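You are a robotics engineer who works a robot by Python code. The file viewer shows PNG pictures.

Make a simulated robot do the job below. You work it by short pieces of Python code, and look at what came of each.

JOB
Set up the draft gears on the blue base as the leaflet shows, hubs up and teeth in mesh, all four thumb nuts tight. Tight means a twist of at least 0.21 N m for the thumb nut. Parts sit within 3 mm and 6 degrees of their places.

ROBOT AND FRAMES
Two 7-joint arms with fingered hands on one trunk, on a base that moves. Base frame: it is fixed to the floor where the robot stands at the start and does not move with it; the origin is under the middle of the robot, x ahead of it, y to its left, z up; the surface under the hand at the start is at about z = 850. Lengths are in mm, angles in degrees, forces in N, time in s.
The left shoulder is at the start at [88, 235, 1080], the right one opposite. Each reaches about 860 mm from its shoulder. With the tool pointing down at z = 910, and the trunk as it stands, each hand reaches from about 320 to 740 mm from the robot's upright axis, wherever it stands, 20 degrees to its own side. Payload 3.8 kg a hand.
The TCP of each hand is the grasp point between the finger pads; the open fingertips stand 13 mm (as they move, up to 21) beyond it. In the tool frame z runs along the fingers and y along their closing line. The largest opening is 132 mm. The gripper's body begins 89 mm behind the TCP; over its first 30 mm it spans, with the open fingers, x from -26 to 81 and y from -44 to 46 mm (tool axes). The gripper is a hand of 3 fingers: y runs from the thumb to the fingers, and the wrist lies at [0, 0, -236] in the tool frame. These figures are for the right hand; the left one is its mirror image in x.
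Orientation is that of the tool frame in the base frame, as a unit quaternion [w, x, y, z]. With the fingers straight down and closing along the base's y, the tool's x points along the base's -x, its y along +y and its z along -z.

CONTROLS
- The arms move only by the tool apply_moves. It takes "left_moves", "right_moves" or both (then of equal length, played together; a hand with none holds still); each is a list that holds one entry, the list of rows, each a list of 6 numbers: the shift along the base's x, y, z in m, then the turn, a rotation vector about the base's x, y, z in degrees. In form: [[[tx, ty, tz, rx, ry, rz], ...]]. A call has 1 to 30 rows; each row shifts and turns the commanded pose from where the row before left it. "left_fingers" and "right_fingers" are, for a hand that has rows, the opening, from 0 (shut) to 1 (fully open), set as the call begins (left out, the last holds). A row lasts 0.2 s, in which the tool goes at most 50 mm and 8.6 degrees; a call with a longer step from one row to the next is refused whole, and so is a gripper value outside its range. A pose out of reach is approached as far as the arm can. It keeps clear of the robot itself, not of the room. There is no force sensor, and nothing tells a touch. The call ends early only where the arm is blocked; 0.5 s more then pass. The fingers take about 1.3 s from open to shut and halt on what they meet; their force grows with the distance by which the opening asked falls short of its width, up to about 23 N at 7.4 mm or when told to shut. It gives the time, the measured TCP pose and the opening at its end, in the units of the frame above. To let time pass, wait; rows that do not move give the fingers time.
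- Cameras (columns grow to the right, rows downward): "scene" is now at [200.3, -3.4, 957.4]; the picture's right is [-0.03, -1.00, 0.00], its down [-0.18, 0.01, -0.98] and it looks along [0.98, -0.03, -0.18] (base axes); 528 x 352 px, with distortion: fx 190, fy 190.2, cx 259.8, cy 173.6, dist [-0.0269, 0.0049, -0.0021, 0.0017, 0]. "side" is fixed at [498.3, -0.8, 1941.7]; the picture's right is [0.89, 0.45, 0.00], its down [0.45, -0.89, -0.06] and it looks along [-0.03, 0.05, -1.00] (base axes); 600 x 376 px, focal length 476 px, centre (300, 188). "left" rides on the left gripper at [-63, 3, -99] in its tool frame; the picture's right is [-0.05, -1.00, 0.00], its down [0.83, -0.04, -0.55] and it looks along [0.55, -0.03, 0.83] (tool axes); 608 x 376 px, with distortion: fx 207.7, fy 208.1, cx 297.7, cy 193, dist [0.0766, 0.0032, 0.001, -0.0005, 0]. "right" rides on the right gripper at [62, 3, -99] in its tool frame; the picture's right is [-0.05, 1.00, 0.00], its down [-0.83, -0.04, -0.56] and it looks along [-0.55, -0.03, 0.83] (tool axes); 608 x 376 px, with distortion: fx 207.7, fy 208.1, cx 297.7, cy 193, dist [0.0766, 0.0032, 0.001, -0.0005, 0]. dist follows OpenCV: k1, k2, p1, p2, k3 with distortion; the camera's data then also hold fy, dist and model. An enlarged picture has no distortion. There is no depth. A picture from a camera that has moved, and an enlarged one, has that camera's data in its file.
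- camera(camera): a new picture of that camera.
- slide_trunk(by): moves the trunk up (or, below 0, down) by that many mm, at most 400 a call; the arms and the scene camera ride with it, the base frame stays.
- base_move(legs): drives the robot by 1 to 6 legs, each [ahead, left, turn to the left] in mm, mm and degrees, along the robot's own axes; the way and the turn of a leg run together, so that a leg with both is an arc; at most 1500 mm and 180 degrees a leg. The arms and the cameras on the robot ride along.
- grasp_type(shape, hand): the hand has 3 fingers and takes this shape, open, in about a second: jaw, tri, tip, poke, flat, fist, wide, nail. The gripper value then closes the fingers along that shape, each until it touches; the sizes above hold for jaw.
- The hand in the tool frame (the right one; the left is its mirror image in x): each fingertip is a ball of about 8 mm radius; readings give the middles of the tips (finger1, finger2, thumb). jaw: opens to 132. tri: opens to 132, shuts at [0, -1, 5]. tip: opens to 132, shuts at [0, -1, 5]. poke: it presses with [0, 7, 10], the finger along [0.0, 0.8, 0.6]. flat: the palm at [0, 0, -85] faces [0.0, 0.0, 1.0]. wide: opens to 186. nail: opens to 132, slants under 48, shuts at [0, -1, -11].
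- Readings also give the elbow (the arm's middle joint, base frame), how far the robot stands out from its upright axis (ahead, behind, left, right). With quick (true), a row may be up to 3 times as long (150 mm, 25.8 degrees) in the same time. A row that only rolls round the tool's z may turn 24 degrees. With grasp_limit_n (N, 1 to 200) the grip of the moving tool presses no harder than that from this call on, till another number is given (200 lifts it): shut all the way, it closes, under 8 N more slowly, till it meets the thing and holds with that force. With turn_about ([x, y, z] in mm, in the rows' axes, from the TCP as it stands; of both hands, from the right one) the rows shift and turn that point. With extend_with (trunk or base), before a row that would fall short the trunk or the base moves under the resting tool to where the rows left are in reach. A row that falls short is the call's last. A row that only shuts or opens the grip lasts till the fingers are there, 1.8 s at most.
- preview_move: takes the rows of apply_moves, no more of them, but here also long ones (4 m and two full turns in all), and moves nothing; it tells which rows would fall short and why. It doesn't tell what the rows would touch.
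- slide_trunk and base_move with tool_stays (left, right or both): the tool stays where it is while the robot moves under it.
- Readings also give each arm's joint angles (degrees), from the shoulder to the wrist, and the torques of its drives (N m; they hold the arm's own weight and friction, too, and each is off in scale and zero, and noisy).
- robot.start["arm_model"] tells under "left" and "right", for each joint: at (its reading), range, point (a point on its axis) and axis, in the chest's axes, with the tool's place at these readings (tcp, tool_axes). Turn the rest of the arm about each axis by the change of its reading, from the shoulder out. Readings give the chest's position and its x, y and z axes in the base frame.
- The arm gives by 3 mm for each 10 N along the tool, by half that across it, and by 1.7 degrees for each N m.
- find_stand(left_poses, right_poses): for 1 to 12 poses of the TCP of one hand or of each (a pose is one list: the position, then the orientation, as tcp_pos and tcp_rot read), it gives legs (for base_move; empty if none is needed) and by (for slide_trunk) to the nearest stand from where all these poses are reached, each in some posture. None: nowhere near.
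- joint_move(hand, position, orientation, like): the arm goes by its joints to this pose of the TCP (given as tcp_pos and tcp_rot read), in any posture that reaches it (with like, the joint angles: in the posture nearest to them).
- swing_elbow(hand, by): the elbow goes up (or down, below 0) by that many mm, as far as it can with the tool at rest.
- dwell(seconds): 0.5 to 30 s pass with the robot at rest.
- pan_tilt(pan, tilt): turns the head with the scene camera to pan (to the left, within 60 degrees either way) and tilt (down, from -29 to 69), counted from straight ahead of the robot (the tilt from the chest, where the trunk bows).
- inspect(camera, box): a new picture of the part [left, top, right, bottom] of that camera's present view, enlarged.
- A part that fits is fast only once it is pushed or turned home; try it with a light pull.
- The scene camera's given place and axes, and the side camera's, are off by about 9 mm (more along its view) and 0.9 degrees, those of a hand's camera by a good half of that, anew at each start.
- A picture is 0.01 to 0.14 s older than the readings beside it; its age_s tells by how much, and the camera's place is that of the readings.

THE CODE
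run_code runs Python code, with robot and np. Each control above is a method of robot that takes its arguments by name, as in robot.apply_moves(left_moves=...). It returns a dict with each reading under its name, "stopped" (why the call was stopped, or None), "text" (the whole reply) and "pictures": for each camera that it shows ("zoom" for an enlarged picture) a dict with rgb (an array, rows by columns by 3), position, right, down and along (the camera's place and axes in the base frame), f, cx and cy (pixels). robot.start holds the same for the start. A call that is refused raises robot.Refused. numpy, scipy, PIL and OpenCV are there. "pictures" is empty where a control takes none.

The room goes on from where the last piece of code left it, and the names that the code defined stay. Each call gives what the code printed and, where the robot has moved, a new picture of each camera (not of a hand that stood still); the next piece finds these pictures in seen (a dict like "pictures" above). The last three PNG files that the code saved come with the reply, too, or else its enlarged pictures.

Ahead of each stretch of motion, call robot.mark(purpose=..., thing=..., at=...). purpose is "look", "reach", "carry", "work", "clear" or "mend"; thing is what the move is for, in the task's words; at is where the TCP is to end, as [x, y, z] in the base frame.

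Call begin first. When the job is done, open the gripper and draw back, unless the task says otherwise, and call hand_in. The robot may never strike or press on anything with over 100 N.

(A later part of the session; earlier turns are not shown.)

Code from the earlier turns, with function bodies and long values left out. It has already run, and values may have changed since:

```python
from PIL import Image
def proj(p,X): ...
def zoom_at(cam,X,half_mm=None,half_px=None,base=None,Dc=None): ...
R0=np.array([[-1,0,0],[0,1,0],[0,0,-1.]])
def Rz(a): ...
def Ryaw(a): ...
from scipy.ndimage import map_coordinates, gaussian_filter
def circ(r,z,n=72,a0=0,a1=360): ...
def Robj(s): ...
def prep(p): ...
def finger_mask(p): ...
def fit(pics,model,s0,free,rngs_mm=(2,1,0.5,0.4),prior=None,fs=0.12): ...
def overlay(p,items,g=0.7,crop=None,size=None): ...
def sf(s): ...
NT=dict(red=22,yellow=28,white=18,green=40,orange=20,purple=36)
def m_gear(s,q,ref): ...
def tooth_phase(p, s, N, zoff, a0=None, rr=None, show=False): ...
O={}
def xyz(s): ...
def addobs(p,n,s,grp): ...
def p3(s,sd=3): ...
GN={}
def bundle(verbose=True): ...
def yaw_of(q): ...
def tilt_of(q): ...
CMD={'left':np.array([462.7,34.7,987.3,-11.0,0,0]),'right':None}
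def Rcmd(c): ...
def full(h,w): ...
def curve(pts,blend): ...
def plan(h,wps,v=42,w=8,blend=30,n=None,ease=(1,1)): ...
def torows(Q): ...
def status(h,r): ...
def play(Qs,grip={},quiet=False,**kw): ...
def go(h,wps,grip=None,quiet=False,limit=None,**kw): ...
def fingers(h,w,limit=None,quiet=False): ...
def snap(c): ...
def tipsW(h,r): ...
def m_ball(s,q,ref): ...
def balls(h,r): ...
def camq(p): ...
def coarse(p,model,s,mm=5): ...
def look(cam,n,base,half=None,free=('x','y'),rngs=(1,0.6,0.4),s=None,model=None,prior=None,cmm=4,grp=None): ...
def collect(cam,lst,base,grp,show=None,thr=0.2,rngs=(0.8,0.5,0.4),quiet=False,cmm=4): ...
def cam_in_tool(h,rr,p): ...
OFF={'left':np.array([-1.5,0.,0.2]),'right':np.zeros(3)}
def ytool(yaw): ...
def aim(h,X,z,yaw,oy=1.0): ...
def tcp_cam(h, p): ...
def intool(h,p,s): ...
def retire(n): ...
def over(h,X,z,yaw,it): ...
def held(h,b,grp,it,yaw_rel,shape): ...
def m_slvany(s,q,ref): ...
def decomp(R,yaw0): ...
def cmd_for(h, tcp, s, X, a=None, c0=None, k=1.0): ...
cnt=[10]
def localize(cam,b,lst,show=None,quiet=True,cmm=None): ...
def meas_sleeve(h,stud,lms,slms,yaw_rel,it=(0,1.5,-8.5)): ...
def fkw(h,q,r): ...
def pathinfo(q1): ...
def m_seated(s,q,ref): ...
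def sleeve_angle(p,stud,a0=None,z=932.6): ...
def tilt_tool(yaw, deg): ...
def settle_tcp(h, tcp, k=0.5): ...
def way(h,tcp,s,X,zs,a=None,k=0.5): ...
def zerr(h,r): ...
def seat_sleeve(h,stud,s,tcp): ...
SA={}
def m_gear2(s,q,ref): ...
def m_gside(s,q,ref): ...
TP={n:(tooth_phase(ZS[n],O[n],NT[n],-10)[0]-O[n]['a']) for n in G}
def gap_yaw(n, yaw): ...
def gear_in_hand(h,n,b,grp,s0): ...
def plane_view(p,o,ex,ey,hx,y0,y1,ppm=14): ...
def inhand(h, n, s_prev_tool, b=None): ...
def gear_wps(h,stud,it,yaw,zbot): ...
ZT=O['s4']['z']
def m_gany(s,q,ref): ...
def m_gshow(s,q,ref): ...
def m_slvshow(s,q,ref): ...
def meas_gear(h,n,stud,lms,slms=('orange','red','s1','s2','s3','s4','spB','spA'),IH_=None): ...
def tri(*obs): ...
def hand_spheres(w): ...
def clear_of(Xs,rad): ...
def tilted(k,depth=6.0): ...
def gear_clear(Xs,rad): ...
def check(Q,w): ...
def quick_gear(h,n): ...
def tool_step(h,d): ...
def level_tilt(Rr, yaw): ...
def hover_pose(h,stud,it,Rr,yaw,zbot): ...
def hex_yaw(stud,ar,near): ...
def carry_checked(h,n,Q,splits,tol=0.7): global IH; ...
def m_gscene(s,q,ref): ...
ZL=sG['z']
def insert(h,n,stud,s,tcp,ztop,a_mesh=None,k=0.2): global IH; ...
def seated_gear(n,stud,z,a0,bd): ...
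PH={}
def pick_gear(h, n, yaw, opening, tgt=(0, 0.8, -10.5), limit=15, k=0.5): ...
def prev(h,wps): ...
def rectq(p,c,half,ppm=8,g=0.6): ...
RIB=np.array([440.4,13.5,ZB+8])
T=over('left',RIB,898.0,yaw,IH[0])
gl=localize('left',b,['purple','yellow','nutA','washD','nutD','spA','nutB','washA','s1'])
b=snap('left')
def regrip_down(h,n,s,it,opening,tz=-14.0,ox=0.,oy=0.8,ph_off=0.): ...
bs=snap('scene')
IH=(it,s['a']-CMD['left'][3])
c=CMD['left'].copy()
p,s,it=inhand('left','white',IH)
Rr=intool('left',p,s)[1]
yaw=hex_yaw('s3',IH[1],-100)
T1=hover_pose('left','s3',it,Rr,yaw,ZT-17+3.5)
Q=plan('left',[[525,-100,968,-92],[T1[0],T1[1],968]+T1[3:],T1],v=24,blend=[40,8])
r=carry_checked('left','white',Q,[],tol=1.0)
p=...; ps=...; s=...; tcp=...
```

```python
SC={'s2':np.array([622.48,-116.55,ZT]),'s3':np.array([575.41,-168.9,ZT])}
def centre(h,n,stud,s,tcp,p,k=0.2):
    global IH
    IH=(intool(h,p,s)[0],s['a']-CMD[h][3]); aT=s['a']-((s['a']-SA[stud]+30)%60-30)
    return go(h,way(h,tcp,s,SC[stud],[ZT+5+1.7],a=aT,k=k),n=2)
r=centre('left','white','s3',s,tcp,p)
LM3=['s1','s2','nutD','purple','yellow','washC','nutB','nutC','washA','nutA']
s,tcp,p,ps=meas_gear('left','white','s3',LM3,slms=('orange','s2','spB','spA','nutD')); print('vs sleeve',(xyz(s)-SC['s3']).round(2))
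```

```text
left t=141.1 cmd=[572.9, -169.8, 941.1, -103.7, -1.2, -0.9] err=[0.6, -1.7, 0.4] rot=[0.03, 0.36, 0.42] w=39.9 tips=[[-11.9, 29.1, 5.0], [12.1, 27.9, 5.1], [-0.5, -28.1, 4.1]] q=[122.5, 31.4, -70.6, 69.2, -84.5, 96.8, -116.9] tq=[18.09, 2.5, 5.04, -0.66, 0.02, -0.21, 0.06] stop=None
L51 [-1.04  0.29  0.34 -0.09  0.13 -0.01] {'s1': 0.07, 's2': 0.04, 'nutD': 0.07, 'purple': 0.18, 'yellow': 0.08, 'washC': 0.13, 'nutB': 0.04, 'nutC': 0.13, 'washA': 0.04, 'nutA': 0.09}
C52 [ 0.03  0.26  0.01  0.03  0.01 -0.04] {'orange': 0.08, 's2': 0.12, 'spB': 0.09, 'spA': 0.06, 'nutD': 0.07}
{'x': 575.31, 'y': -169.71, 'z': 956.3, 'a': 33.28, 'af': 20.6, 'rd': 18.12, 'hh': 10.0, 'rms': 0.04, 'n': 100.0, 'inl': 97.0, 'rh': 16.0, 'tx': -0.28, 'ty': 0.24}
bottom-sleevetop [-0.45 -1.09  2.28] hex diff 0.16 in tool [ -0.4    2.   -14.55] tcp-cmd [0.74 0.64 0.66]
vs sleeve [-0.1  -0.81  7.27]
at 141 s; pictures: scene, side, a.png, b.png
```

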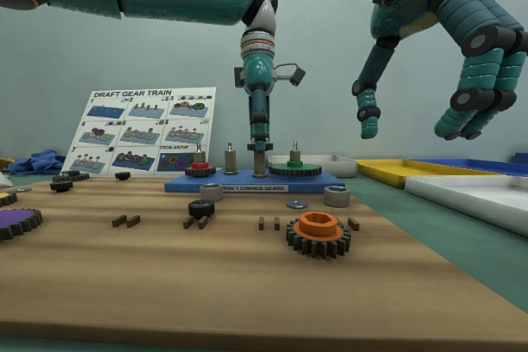

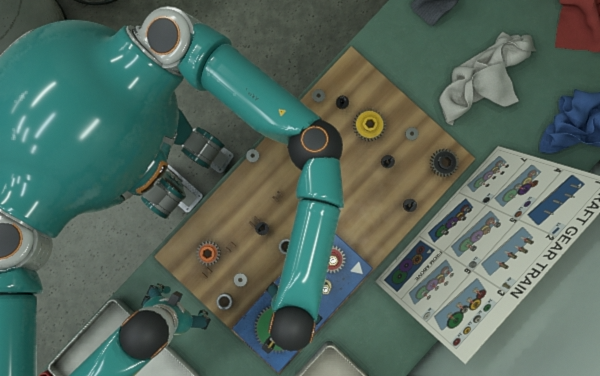

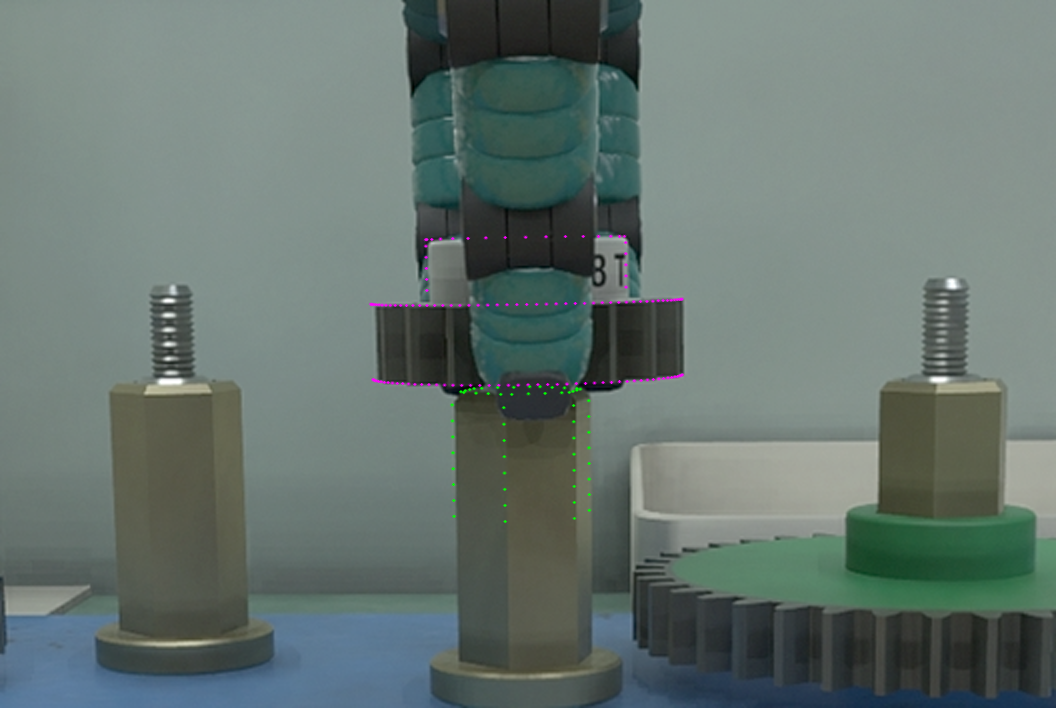

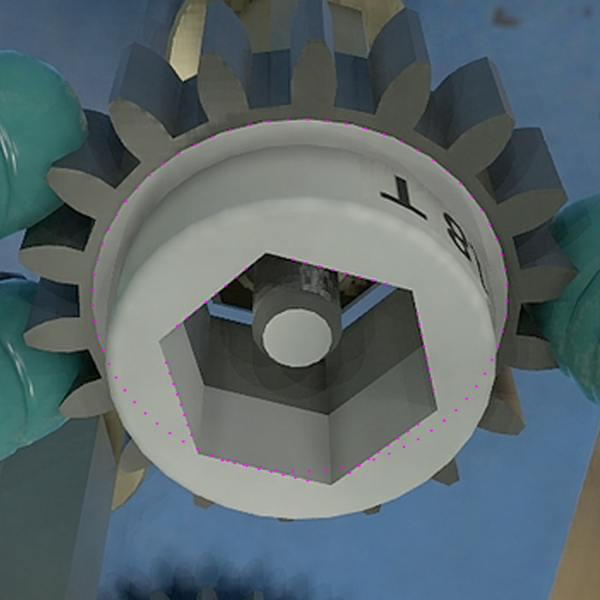

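```python
def mesh_angle(nA,phA,XA,nB,XB):
    # tooth angle that gear B needs to mesh with gear A
    th=np.degrees(np.arctan2(XB[1]-XA[1],XB[0]-XA[0])); uA=(phA-th)*NT[nA]/360
    return th+180+(0.5-uA)*360/NT[nB]
def wrap(x,pt): return (x+pt/2)%pt-pt/2
ph=tooth_phase(p,s,18,-10,a0=(CMD['left'][3],60)); print(ph,(ph[0]-s['a'])%20); TPw=(ph[0]-s['a'])%20
need=mesh_angle('green',PH['green'],xyz(O['s4']),'white',SC['s3']); X=SC['s3']
aT=s['a']-wrap(s['a']-SA['s3'],60); d=(need-(aT+TPw))%20; print('turn',d)
IH=(intool('left',p,s)[0],s['a']-CMD['left'][3])
W=way('left',tcp,s,X,[ZT+5+0.8,ZT+5-7,ZL+14.2],a=[aT,aT,aT+d],k=0.2)
r=go('left',W[:2],v=3.5,blend=0.5)
_,s1_,it=quick_gear('left','white'); print(sf(s1_),it.round(2)); assert s1_['z']<ZT+5-5
r=go('left',W[2:],v=7,w=4)
def mesh_view(h,n,nA,studA,zA,lms):
    b=snap(h); g=localize(h,b,lms); b['grp']=g; p,s,it=inhand(h,n,IH,b); p,s=gear_in_hand(h,n,b,g,s); XA=xyz(O[studA]); XB=xyz(s)
    th=np.degrees(np.arctan2(XB[1]-XA[1],XB[0]-XA[0])); M=XA+(XB-XA)*NT[nA]/(NT[nA]+NT[n]); M[2]=zA-10
    pm=zoom_at(h,M,half_mm=34,base=b); pm['grp']=g
    sA=fit([pm],lambda s,q,ref:circ(s['rd'],-10,50,th-40,th+40),dict(O[nA],x=XA[0],y=XA[1],z=zA,a=0,tx=0,ty=0),['x','y'],(0.8,0.5),prior={'x':(XA[0],0.3),'y':(XA[1],0.3)})
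    pA=tooth_phase(pm,sA,NT[nA],-10,a0=(th,25 if NT[nA]>30 else 45)); pB=tooth_phase(p,s,NT[n],-10,a0=(CMD[h][3]+(0 if h=='left' else 180),60))
    err=wrap(mesh_angle(nA,pA[0],XA,n,XB)-pB[0],360/NT[n]); print(sf(s),it.round(2),'phases',np.round(pA,2),np.round(pB,2),'turn still needed',round(err,2))
    Image.fromarray(overlay(pm,[],g=0.55)).save('a.png'); return s,p,err,tcp_cam(h,b)[0]
s,p,err,tcp=mesh_view('left','white','green','s4',ZL,LM3)
```

```text
(np.float64(-2.7550031684300604), np.float64(0.057728980360446595), 19) 3.962695944318412
turn 10.824937631321632
left t=142.3 cmd=[573.2, -168.9, 932.0, -103.8, -1.0, -1.1] err=[0.4, 0.2, 1.0] rot=[-0.05, 0.17, 0.33] w=39.9 tips=[[-11.9, 29.1, 5.0], [12.1, 27.9, 5.1], [-0.5, -28.1, 4.1]] q=[121.8, 31.5, -71.1, 70.0, -85.2, 96.1, -116.9] tq=[17.24, 3.33, 5.23, 0.05, -0.04, -0.22, 0.16] stop=None
{'x': 576.03, 'y': -169.21, 'z': 946.53, 'a': 33.06, 'af': 20.6, 'rd': 18.12, 'hh': 10.0, 'rms': 0.03, 'n': 99.0, 'inl': 98.0, 'rh': 16.0, 'tx': 0.18, 'ty': -0.11} [ -0.38   2.   -14.54]
left t=143.6 cmd=[573.1, -169.2, 909.4, -93.0, -0.7, -1.3] err=[1.1, -0.3, 1.3] rot=[0.06, 0.31, 0.23] w=40.0 tips=[[-11.9, 29.1, 5.0], [12.1, 27.9, 5.1], [-0.5, -28.1, 4.1]] q=[120.0, 31.2, -72.3, 70.8, -86.5, 94.2, -105.7] tq=[17.3, 2.62, 5.41, -0.36, 0.05, -0.21, 0.2] stop=None
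L53 [-1.56 -0.77  0.73 -0.03  0.07  0.06] {'s1': 0.03, 's2': 0.03, 'washC': 0.02}
{'x': 575.76, 'y': -169.77, 'z': 926.75, 'a': 44.25, 'af': 20.6, 'rd': 18.12, 'hh': 10.0, 'rms': 0.1, 'n': 98.0, 'inl': 95.0, 'rh': 16.0, 'tx': 3.03, 'ty': -0.34} [ -1.05   1.84 -16.51] phases [-6.7e-01  4.0e-02  4.3e+01] [ 7.83  0.05 19.  ] turn still needed 7.15
at 144 s; pictures: scene, left, side, a.png
```

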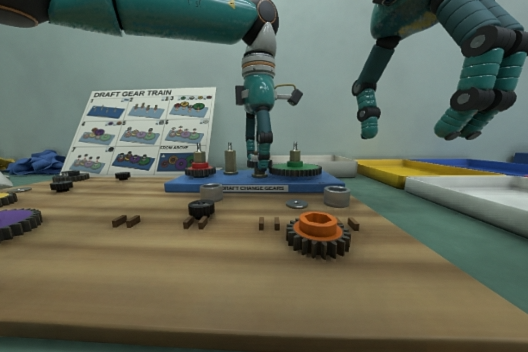

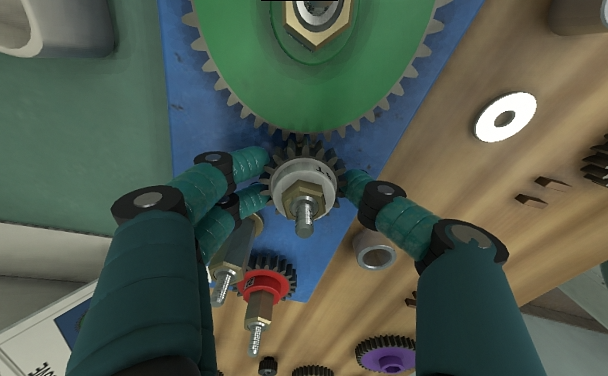

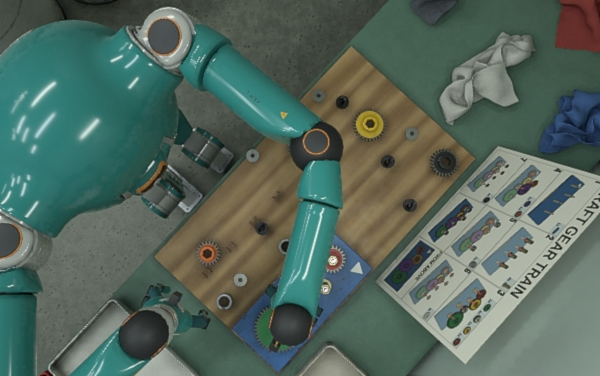

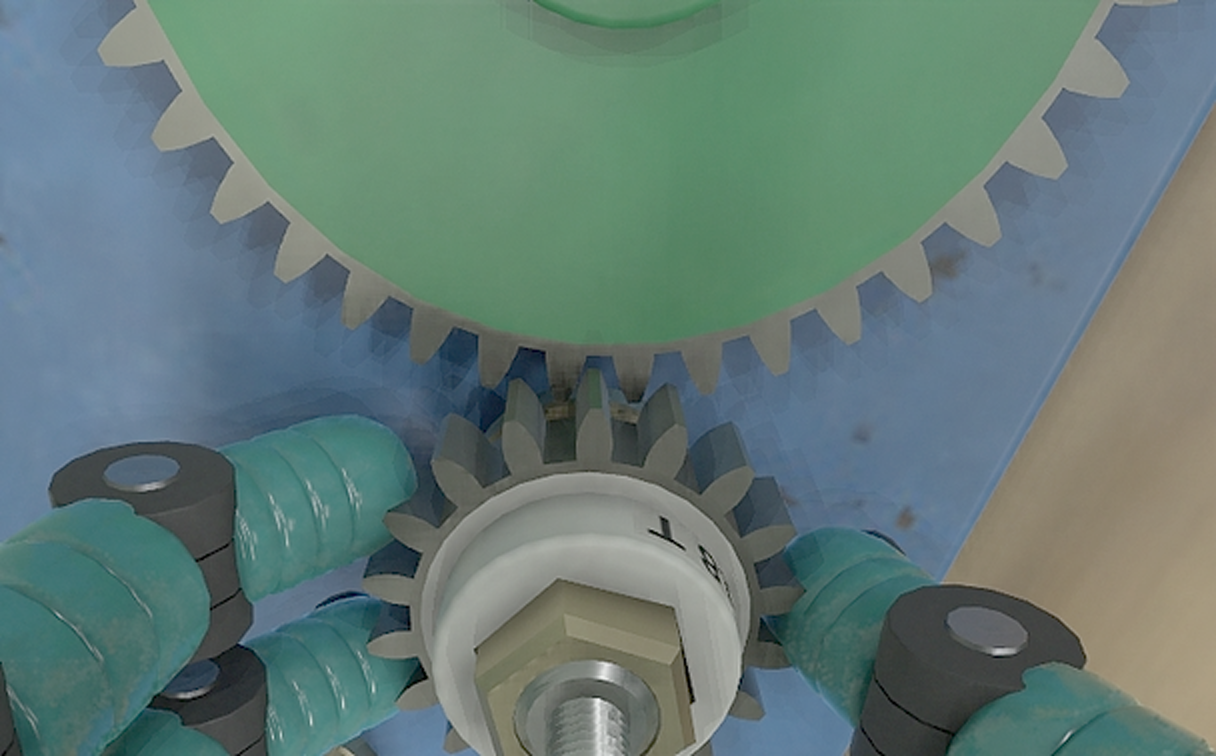

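```python
def tooth_phase(p,s,N,zoff,a0=None,rr=None,ch=0):
    q=camq(p); F=prep(p); a=np.arange(0,360,0.25); R=Robj(dict(s,a=0)); out=0; m=finger_mask(p); H,W=m.shape
    for r in (rr or (N*1.25-1,N*1.25,N*1.25+1)):
        X=np.c_[r*np.cos(np.radians(a)),r*np.sin(np.radians(a)),np.full(len(a),zoff)]@R.T+[s['x'],s['y'],s['z']]
        uv=proj(q,X)-0.5; out=out+map_coordinates(F[ch],[uv[:,1],uv[:,0]],order=1,mode='nearest')
    ok=(uv[:,0]>2)&(uv[:,0]<W-2)&(uv[:,1]>2)&(uv[:,1]<H-2); ok&=m[np.clip(uv[:,1].astype(int),0,H-1),np.clip(uv[:,0].astype(int),0,W-1)]==0
    from scipy.ndimage import uniform_filter1d
    hp=out-uniform_filter1d(out,int(1440/N),mode='wrap')
    if a0 is not None: ok&=np.abs((a-a0[0]+180)%360-180)<a0[1]
    c=np.sum((hp*np.exp(1j*N*np.radians(a)))[ok]); return np.degrees(np.angle(c))/N, abs(c)/max(1,ok.sum()), N
def m_teeth(s,q,ref):
    N=int(s['N']); Rp=N*1.25; Ps=[];Ts=[]
    for k in range(N):
        ac=np.radians(s['ph']+360*k/N)
        if abs(wrap(ref['ph']+360*k/N-s['c'],360))>s['w']: continue
        for sg_ in (1,-1):
            for dr in (-0.8,0,0.8,1.5):
                a=ac+sg_*(s['t']/2-dr*0.36-0.03*dr*dr)/(Rp+dr); Ps.append([(Rp+dr)*np.cos(a),(Rp+dr)*np.sin(a),s['zt']]); at_=ac-sg_*0.35; Ts.append([np.cos(at_),np.sin(at_),0])
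    return np.array(Ps),np.array(Ts)
def mesh_view(h,n,nA,studA,zA,studB,phA,tpB):
    b=snap(h); t,Rt=tcp_cam(h,b); XA=xyz(O[studA]); XB=xyz(O[studB]); Xh=t+Rt@IH[0]
    # shift the camera so that the held gear sits on its stud
    cnt[0]+=1; g='M%d'%cnt[0]; GN[g]=np.r_[(XB-Xh)[:2],0,0,0,0]; b['grp']=g
    th=np.degrees(np.arctan2(XB[1]-XA[1],XB[0]-XA[0])); M=XA+(XB-XA)*NT[nA]/(NT[nA]+NT[n]); M[2]=zA-10
    pm=zoom_at(h,M+[0,0,6],half_mm=30,base=b); pm['grp']=g
    sA=dict(O[nA],x=XA[0],y=XA[1],z=zA,a=0,tx=0,ty=0,N=NT[nA],ph=phA,t=3.4,zt=-10,c=th,w=np.degrees(24/(1.25*NT[nA])))
    aB=np.degrees(np.arctan2(*((Rt@R0.T)[[1,0],0])))+IH[1]
    sB=dict(O[n],x=XB[0],y=XB[1],z=Xh[2],a=0,tx=0,ty=0,N=NT[n],ph=aB+tpB,t=3.4,zt=-10,c=th+180,w=np.degrees(20/(1.25*NT[n])))
    sA=fit([pm],m_teeth,sA,['ph'],(1.0,0.6)); sA=fit([pm],m_teeth,sA,['ph','t'],(0.5,0.4)); sB=fit([pm],m_teeth,sB,['ph'],(1.0,0.6)); sB=fit([pm],m_teeth,sB,['ph','t'],(0.5,0.4))
    err=wrap(mesh_angle(nA,sA['ph'],XA,n,XB)-sB['ph'],360/NT[n])
    print('A',round(sA['ph'],2),'was',round(phA,2),'t',round(sA['t'],2),sA['inl'],sA['n'],'| B',round(sB['ph'],2),'was',round(aB+tpB,2),'t',round(sB['t'],2),sB['inl'],sB['n'],'| z',Xh[2].round(1),'turn still needed',round(err,2))
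    Image.fromarray(overlay(pm,[(m_teeth,sA),(m_teeth,sB),(m_teeth,dict(sB,zt=zA-10-sB['z']))],g=0.55)).save('a.png'); return err,Xh[2]
err,zh=mesh_view('left','white','green','s4',ZL,'s3',PH['green'],TPw)
```

```text
A 3.41 was 2.94 t 3.46 42 48 | B 47.59 was 48.23 t 3.15 32 36 | z 923.8 turn still needed -1.36
at 144 s; pictures: a.png
```

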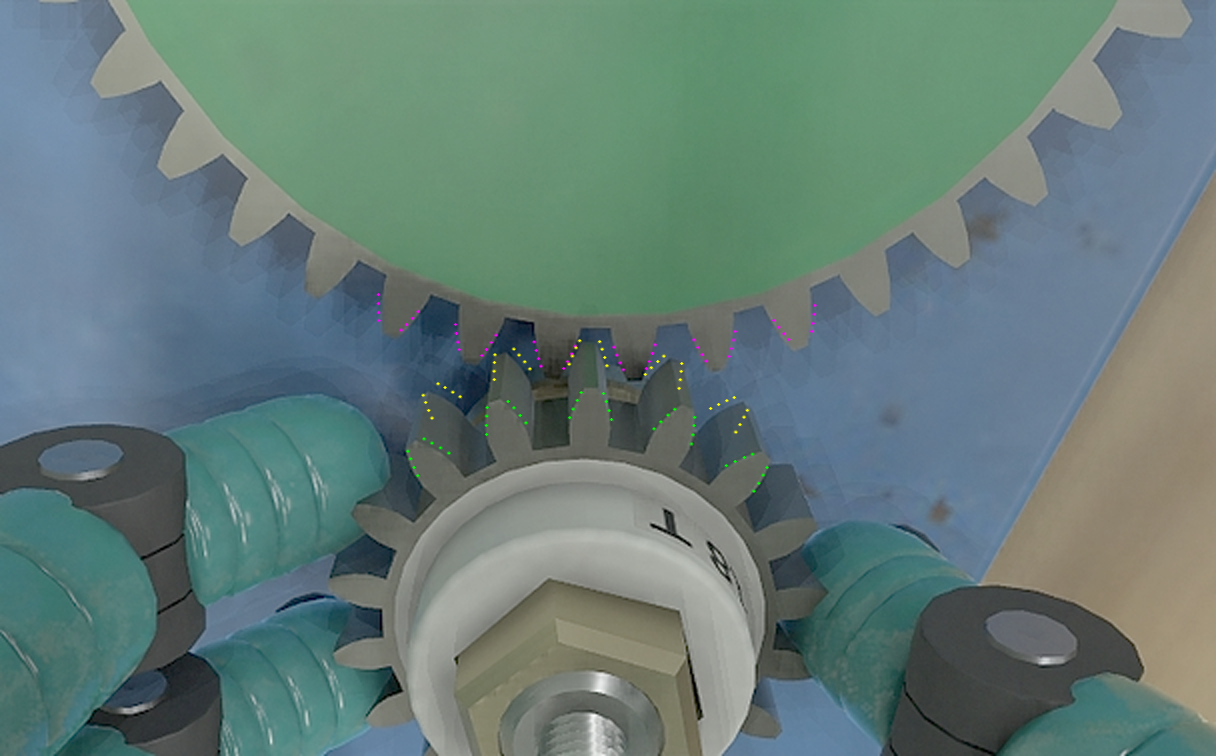

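```python
def turn_about(h,c,it,da,dz):
    Rt=Rcmd(c); Xg=c[:3]+Rt@it; Rn=Rz(da)@Rt; return np.r_[Xg+[0,0,dz]-Rn@it,decomp(Rn,c[3]+da)]
def into_mesh(h,n,err,zh,zfin):
    c=CMD[h].copy(); it=IH[0]
    r=go(h,[turn_about(h,c,it,err,-0.6),turn_about(h,c,it,err,-7)],v=2.5,w=1.5,blend=0.3)
    print('z err',round(zerr(h,r),1)); assert zerr(h,r)<2.3
    return turn_about(h,c,it,err,zfin-zh)
fin=into_mesh('left','white',err,zh,ZL-0.3)
err2,zh2=mesh_view('left','white','green','s4',ZL,'s3',PH['green'],TPw)
r=go('left',[fin],v=4)
err2,zh2=mesh_view('left','white','green','s4',ZL,'s3',PH['green'],TPw)
X=SC['s3']; bs=snap('scene'); gs=localize('scene',bs,['orange','s1','s2','s4','spB','spA','nutD']); ps=zoom_at('scene',[X[0],X[1],905],half_px=30,base=bs); ps['grp']=gs
Image.fromarray(overlay(ps,[(m_gshow,dict(O['white'],x=X[0],y=X[1],z=ZL,tx=0,ty=0))])).save('b.png')
```

```text
left t=145.0 cmd=[573.1, -169.2, 902.4, -94.3, -0.8, -1.2] err=[1.3, -1.4, 1.5] rot=[0.08, 0.3, 0.21] w=40.0 tips=[[-11.9, 29.1, 5.0], [12.4, 26.8, 5.3], [-0.5, -28.1, 4.1]] q=[119.4, 31.1, -72.5, 71.1, -86.8, 93.6, -106.9] tq=[17.3, 2.36, 5.42, 0.02, 0.02, -0.2, 0.1] stop=None
z err 1.8
A 3.27 was 2.94 t 3.59 37 48 | B 46.14 was 46.84 t 3.12 28 35 | z 917.0 turn still needed 0.42
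left t=146.0 cmd=[573.1, -169.2, 895.5, -94.3, -0.8, -1.2] err=[1.0, -0.7, 1.9] rot=[0.08, 0.3, 0.21] w=40.0 tips=[[-11.9, 29.1, 5.0], [12.4, 26.8, 5.3], [-0.5, -28.1, 4.1]] q=[118.8, 31.0, -72.8, 71.2, -87.3, 93.1, -106.9] tq=[17.37, 2.63, 5.82, -0.12, 0.02, -0.32, 0.17] stop=None
A 3.67 was 2.94 t 3.7 45 48 | B 46.03 was 46.75 t 3.12 28 37 | z 910.5 turn still needed -0.36
C57 [ 0.01  0.18  0.05  0.03 -0.01 -0.03] {'orange': 0.09, 's2': 0.09, 'spB': 0.07, 'spA': 0.07, 'nutD': 0.05}
at 146 s; pictures: scene, left, side, a.png, b.png
```

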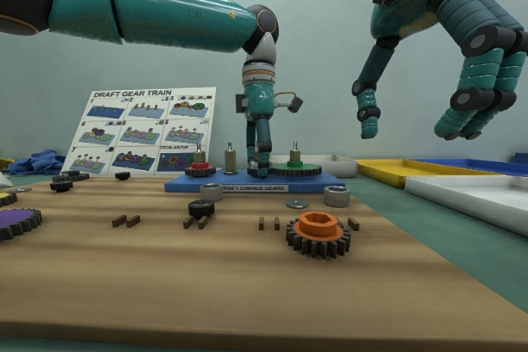

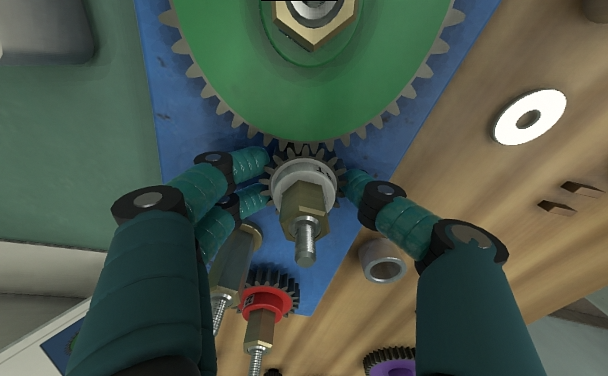

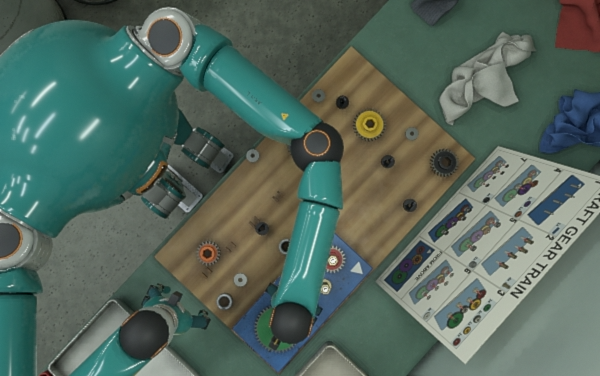

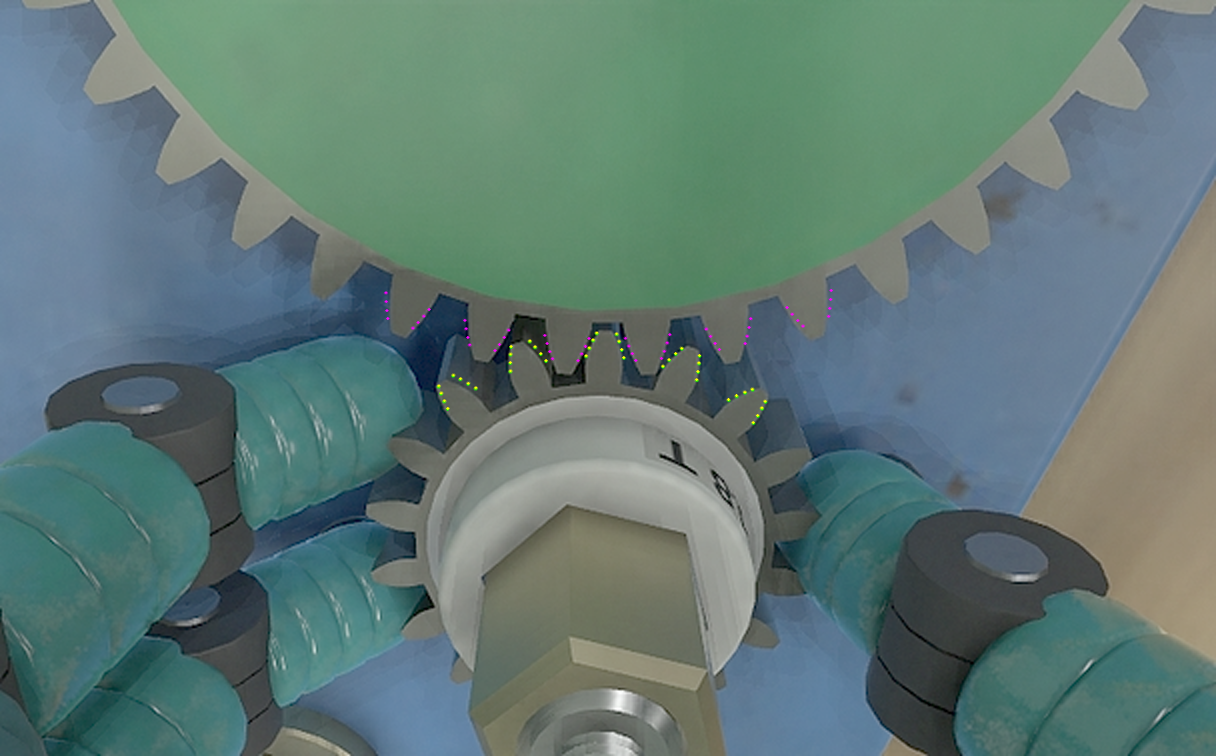

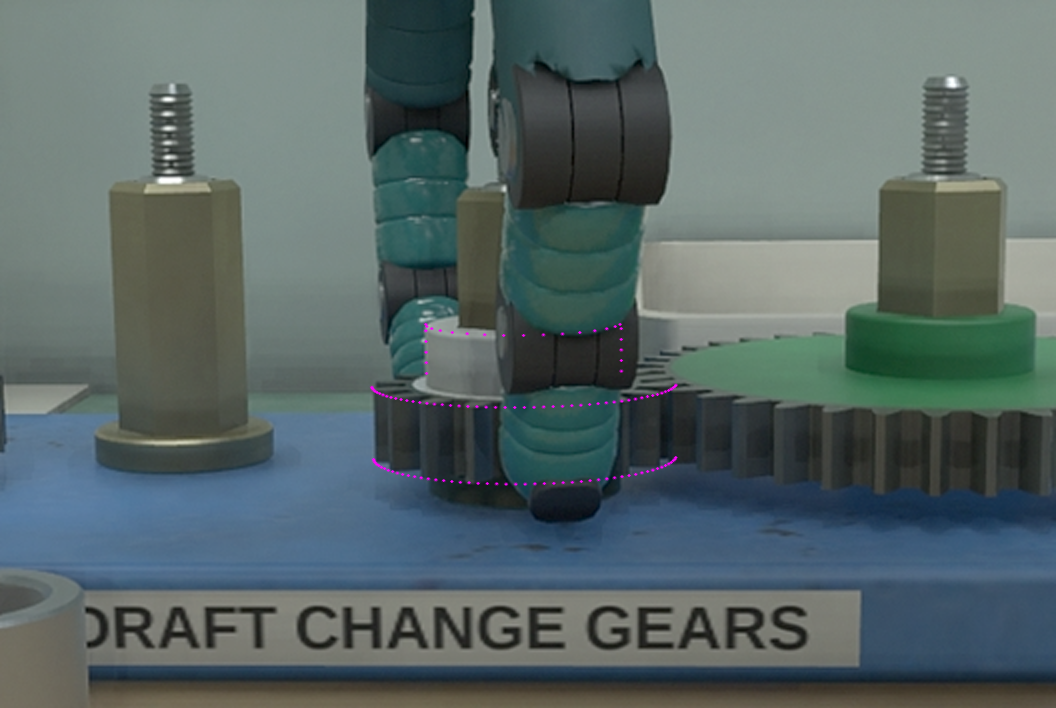

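```python
robot.mark(purpose='clear',thing='white gear',at=[573,-169,975])
r=fingers('left',60,quiet=True)
def gaps_grip(n,near,sgn=None):
    # hand turn and sideways offset that put thumb and both fingers into tooth gaps
    pt=360/NT[n]; out=[]
    for s_ in ((1,-1) if sgn is None else (sgn,)):
        g0=O[n]['a']+TP[n]+pt/2; y=near+wrap(g0+s_*pt/4-(near-90),pt); g=y-90-s_*pt/4; R_=NT[n]*1.25+3.5
        e=lambda a:np.array([np.cos(np.radians(a)),np.sin(np.radians(a)),0]); mid=(e(g)+e(g+180+s_*pt/2))*R_/2
        out.append((abs(y-near),y,(Ryaw(y).T@-mid)[0]))
    return min(out)[1:]
y,ox=gaps_grip('yellow',-62); print(y,ox)
c=CMD['left'].copy(); X=xyz(O['yellow']); g=over('left',X,905,y,(ox,0.6))
Q=plan('left',[[c[0],c[1],985,c[3],c[4],c[5]],[g[0],g[1],960,y],g],blend=[14,40]); k=int(np.argmax(Q[:,2]>958))
r=play({'left':Q[:k+1]},quiet=True)
robot.mark(purpose='reach',thing='yellow gear',at=[552,253,876])
r=play({'left':Q[k:]},{'left':88})
b=snap('left'); p,s=gear_in_hand('left','yellow',b,None,dict(O['yellow'])); it,Rr=intool('left',p,s); print(sf(s),it.round(2),np.round(tooth_phase(p,s,28,-10),2),(s['a']+TP['yellow'])%(360/28))
bd=snap('side'); ims=[]
for n,st_ in (('green','s4'),('white','s3'),('red','s1')):
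    p_,s_,ph=seated_gear(n,st_,ZL,0,bd); PH[n]=ph[0]; s4=sleeve_angle(p_,st_,z=ZT-17); SA[st_]=s4['a']%60; SC[st_]=np.r_[xyz(s4)[:2],ZT]; print(n,(xyz(s_)-xyz(O[st_])).round(2),np.round(ph,2),st_,sf(s4)['a'],s4['inl'])
p_=zoom_at('side',[595,-150,900],half_mm=150,base=bd); Image.fromarray(overlay(p_,[])).save('a.png')
```

```text
-60.132517084224304 2.158712218631887
left t=151.2 cmd=[552.8, 250.2, 905.3, -60.1, 0.0, 0.0] err=[-0.9, 1.3, -1.0] rot=[0.17, 0.3, 0.03] w=87.0 tips=[[-11.4, 51.7, 4.9], [12.0, 52.0, 5.4], [0.9, -53.1, 4.5]] q=[100.8, 99.0, -69.1, 109.9, -77.4, 87.7, -103.3] tq=[8.03, 3.96, 5.38, -0.73, 0.01, -0.18, 0.11] stop=None
{'x': 551.18, 'y': 251.55, 'z': 886.36, 'a': 35.08, 'af': 20.6, 'rd': 30.62, 'hh': 10.0, 'rms': 0.03, 'n': 120.0, 'inl': 120.0, 'rh': 16.0, 'tx': 0.28, 'ty': 0.1} [ 1.13  0.43 18.25] [ 0.1   0.03 28.  ] 1.0497409493816434
green [ -0.2    0.12 -38.82] [ 2.97  0.2  40.  ] s4 29.75 50
white [ -0.11  -0.45 -38.81] [ 6.75  0.23 18.  ] s3 -17.56 50
red [  0.42  -0.44 -38.83] [-2.34  0.28 22.  ] s1 21.5 49
at 151 s; pictures: scene, left, side, a.png
```

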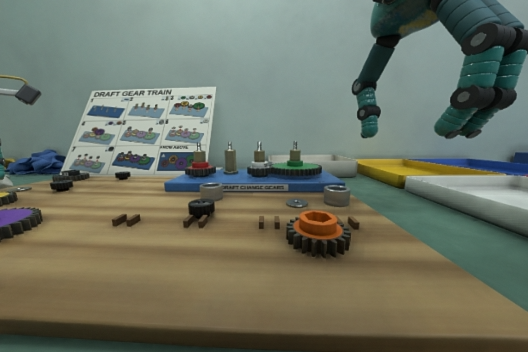

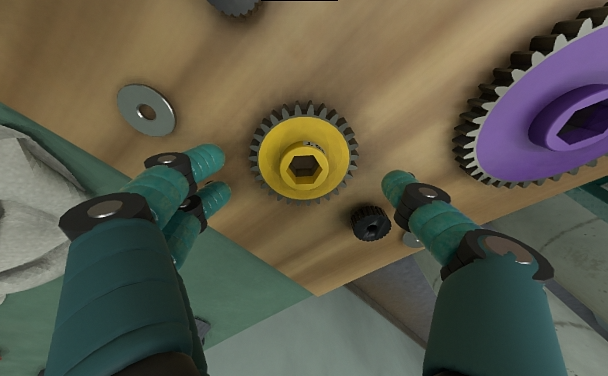

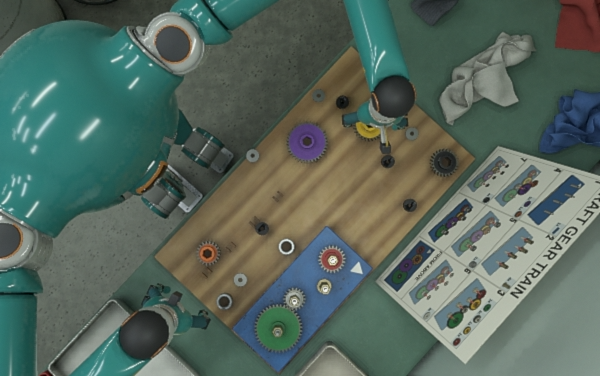

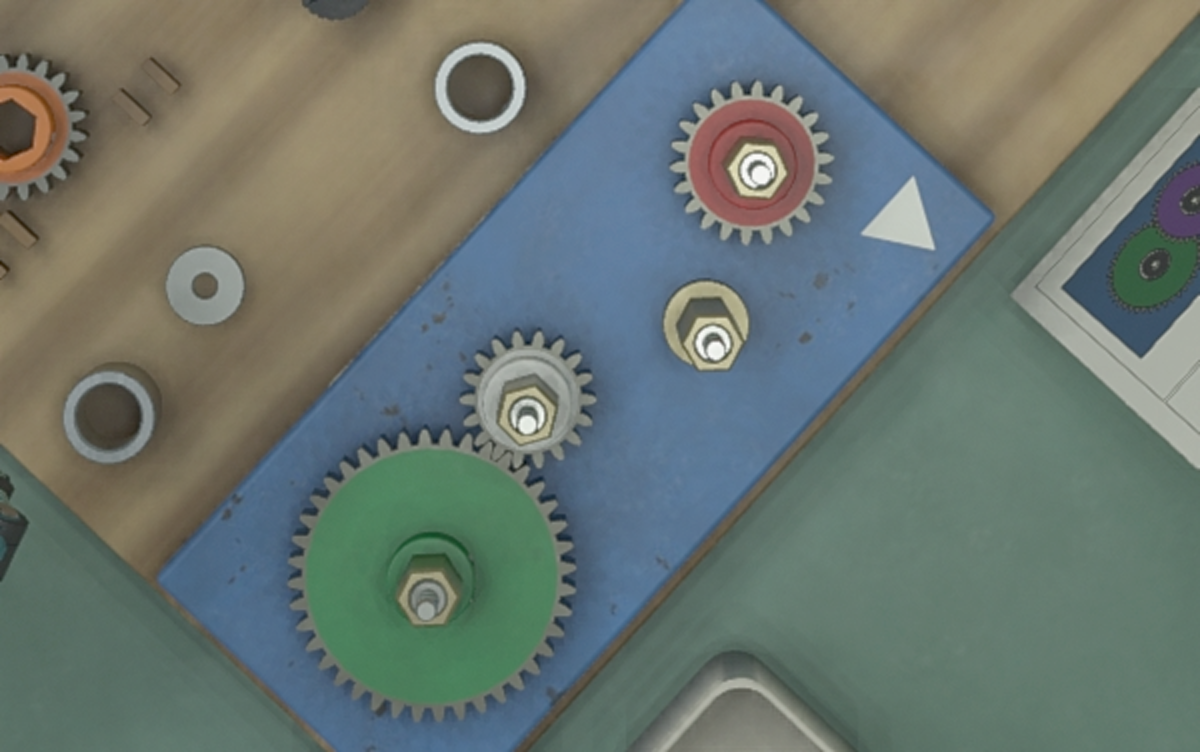

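```python
def down_and_shut(h,n,s,it,tgt,limit):
    c=CMD[h].copy(); X=0.6*(c[:3]+Rcmd(c)@it)+0.4*(xyz(O[n])-OFF[h]); g=list(X-Rcmd(c)@np.array(tgt))+[c[3]]
    r=go(h,[g],v=12)
    b=snap(h); p,s=gear_in_hand(h,n,b,None,dict(O[n])); it,Rr=intool(h,p,s); print('down',it.round(2))
    d=it-np.array(tgt)
    if abs(d[0])>0.9 or abs(d[1])>1.6 or d[2]>0.6:
        d[2]=max(0,d[2]-0.3); r=go(h,[tool_step(h,d)],n=1)
    r=fingers(h,0,limit=limit)
    b=snap(h); p,s=gear_in_hand(h,n,b,None,s); it,Rr=intool(h,p,s); print('shut',sf(s),it.round(2))
    Image.fromarray(overlay(p,[(m_gear,s)],crop=1.9,size=650)).save('a.png')
    return p,s,it
p,s,it=down_and_shut('left','yellow',s,it,(ox,0.3,-10.6),14)
```

```text
left t=152.7 cmd=[553.2, 249.8, 876.2, -60.1, 0.0, 0.0] err=[0.7, -0.6, 0.9] rot=[0.17, 0.3, 0.03] w=87.0 tips=[[-11.4, 51.7, 4.9], [12.0, 52.0, 5.4], [0.9, -53.1, 4.5]] q=[97.7, 98.0, -70.2, 110.3, -79.6, 83.9, -102.9] tq=[8.19, 3.74, 5.16, -1.02, -0.01, -0.21, 0.21] stop=None
down [ 3.5  -0.36 -9.82]
left t=153.0 cmd=[552.0, 250.6, 875.7, -60.1, 0.0, 0.0] err=[-0.1, -0.5, 1.2] rot=[0.17, 0.3, 0.03] w=87.0 tips=[[-11.4, 51.7, 4.9], [12.0, 52.0, 5.4], [0.9, -53.1, 4.5]] q=[97.6, 98.2, -70.2, 110.5, -79.5, 83.8, -103.0] tq=[8.03, 4.23, 5.68, -0.28, 0.1, -0.21, 0.09] stop=None
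left t=154.5 cmd=[552.0, 250.6, 875.7, -60.1, 0.0, 0.0] err=[0.1, -0.4, 1.3] rot=[0.17, 0.3, 0.03] w=67.7 tips=[[-12.0, 40.3, 5.7], [12.0, 40.7, 5.3], [0.0, -43.4, 3.6]] q=[97.6, 98.2, -70.2, 110.5, -79.6, 83.8, -103.0] tq=[7.98, 4.43, 5.68, -0.12, 0.25, -0.09, 0.15] stop=None
shut {'x': 552.29, 'y': 252.68, 'z': 886.13, 'a': 35.15, 'af': 20.6, 'rd': 30.62, 'hh': 10.0, 'rms': 0.03, 'n': 120.0, 'inl': 120.0, 'rh': 16.0, 'tx': 0.3, 'ty': 0.12} [ 2.21 -0.53 -9.93]
at 155 s; pictures: scene, left, side, a.png
```

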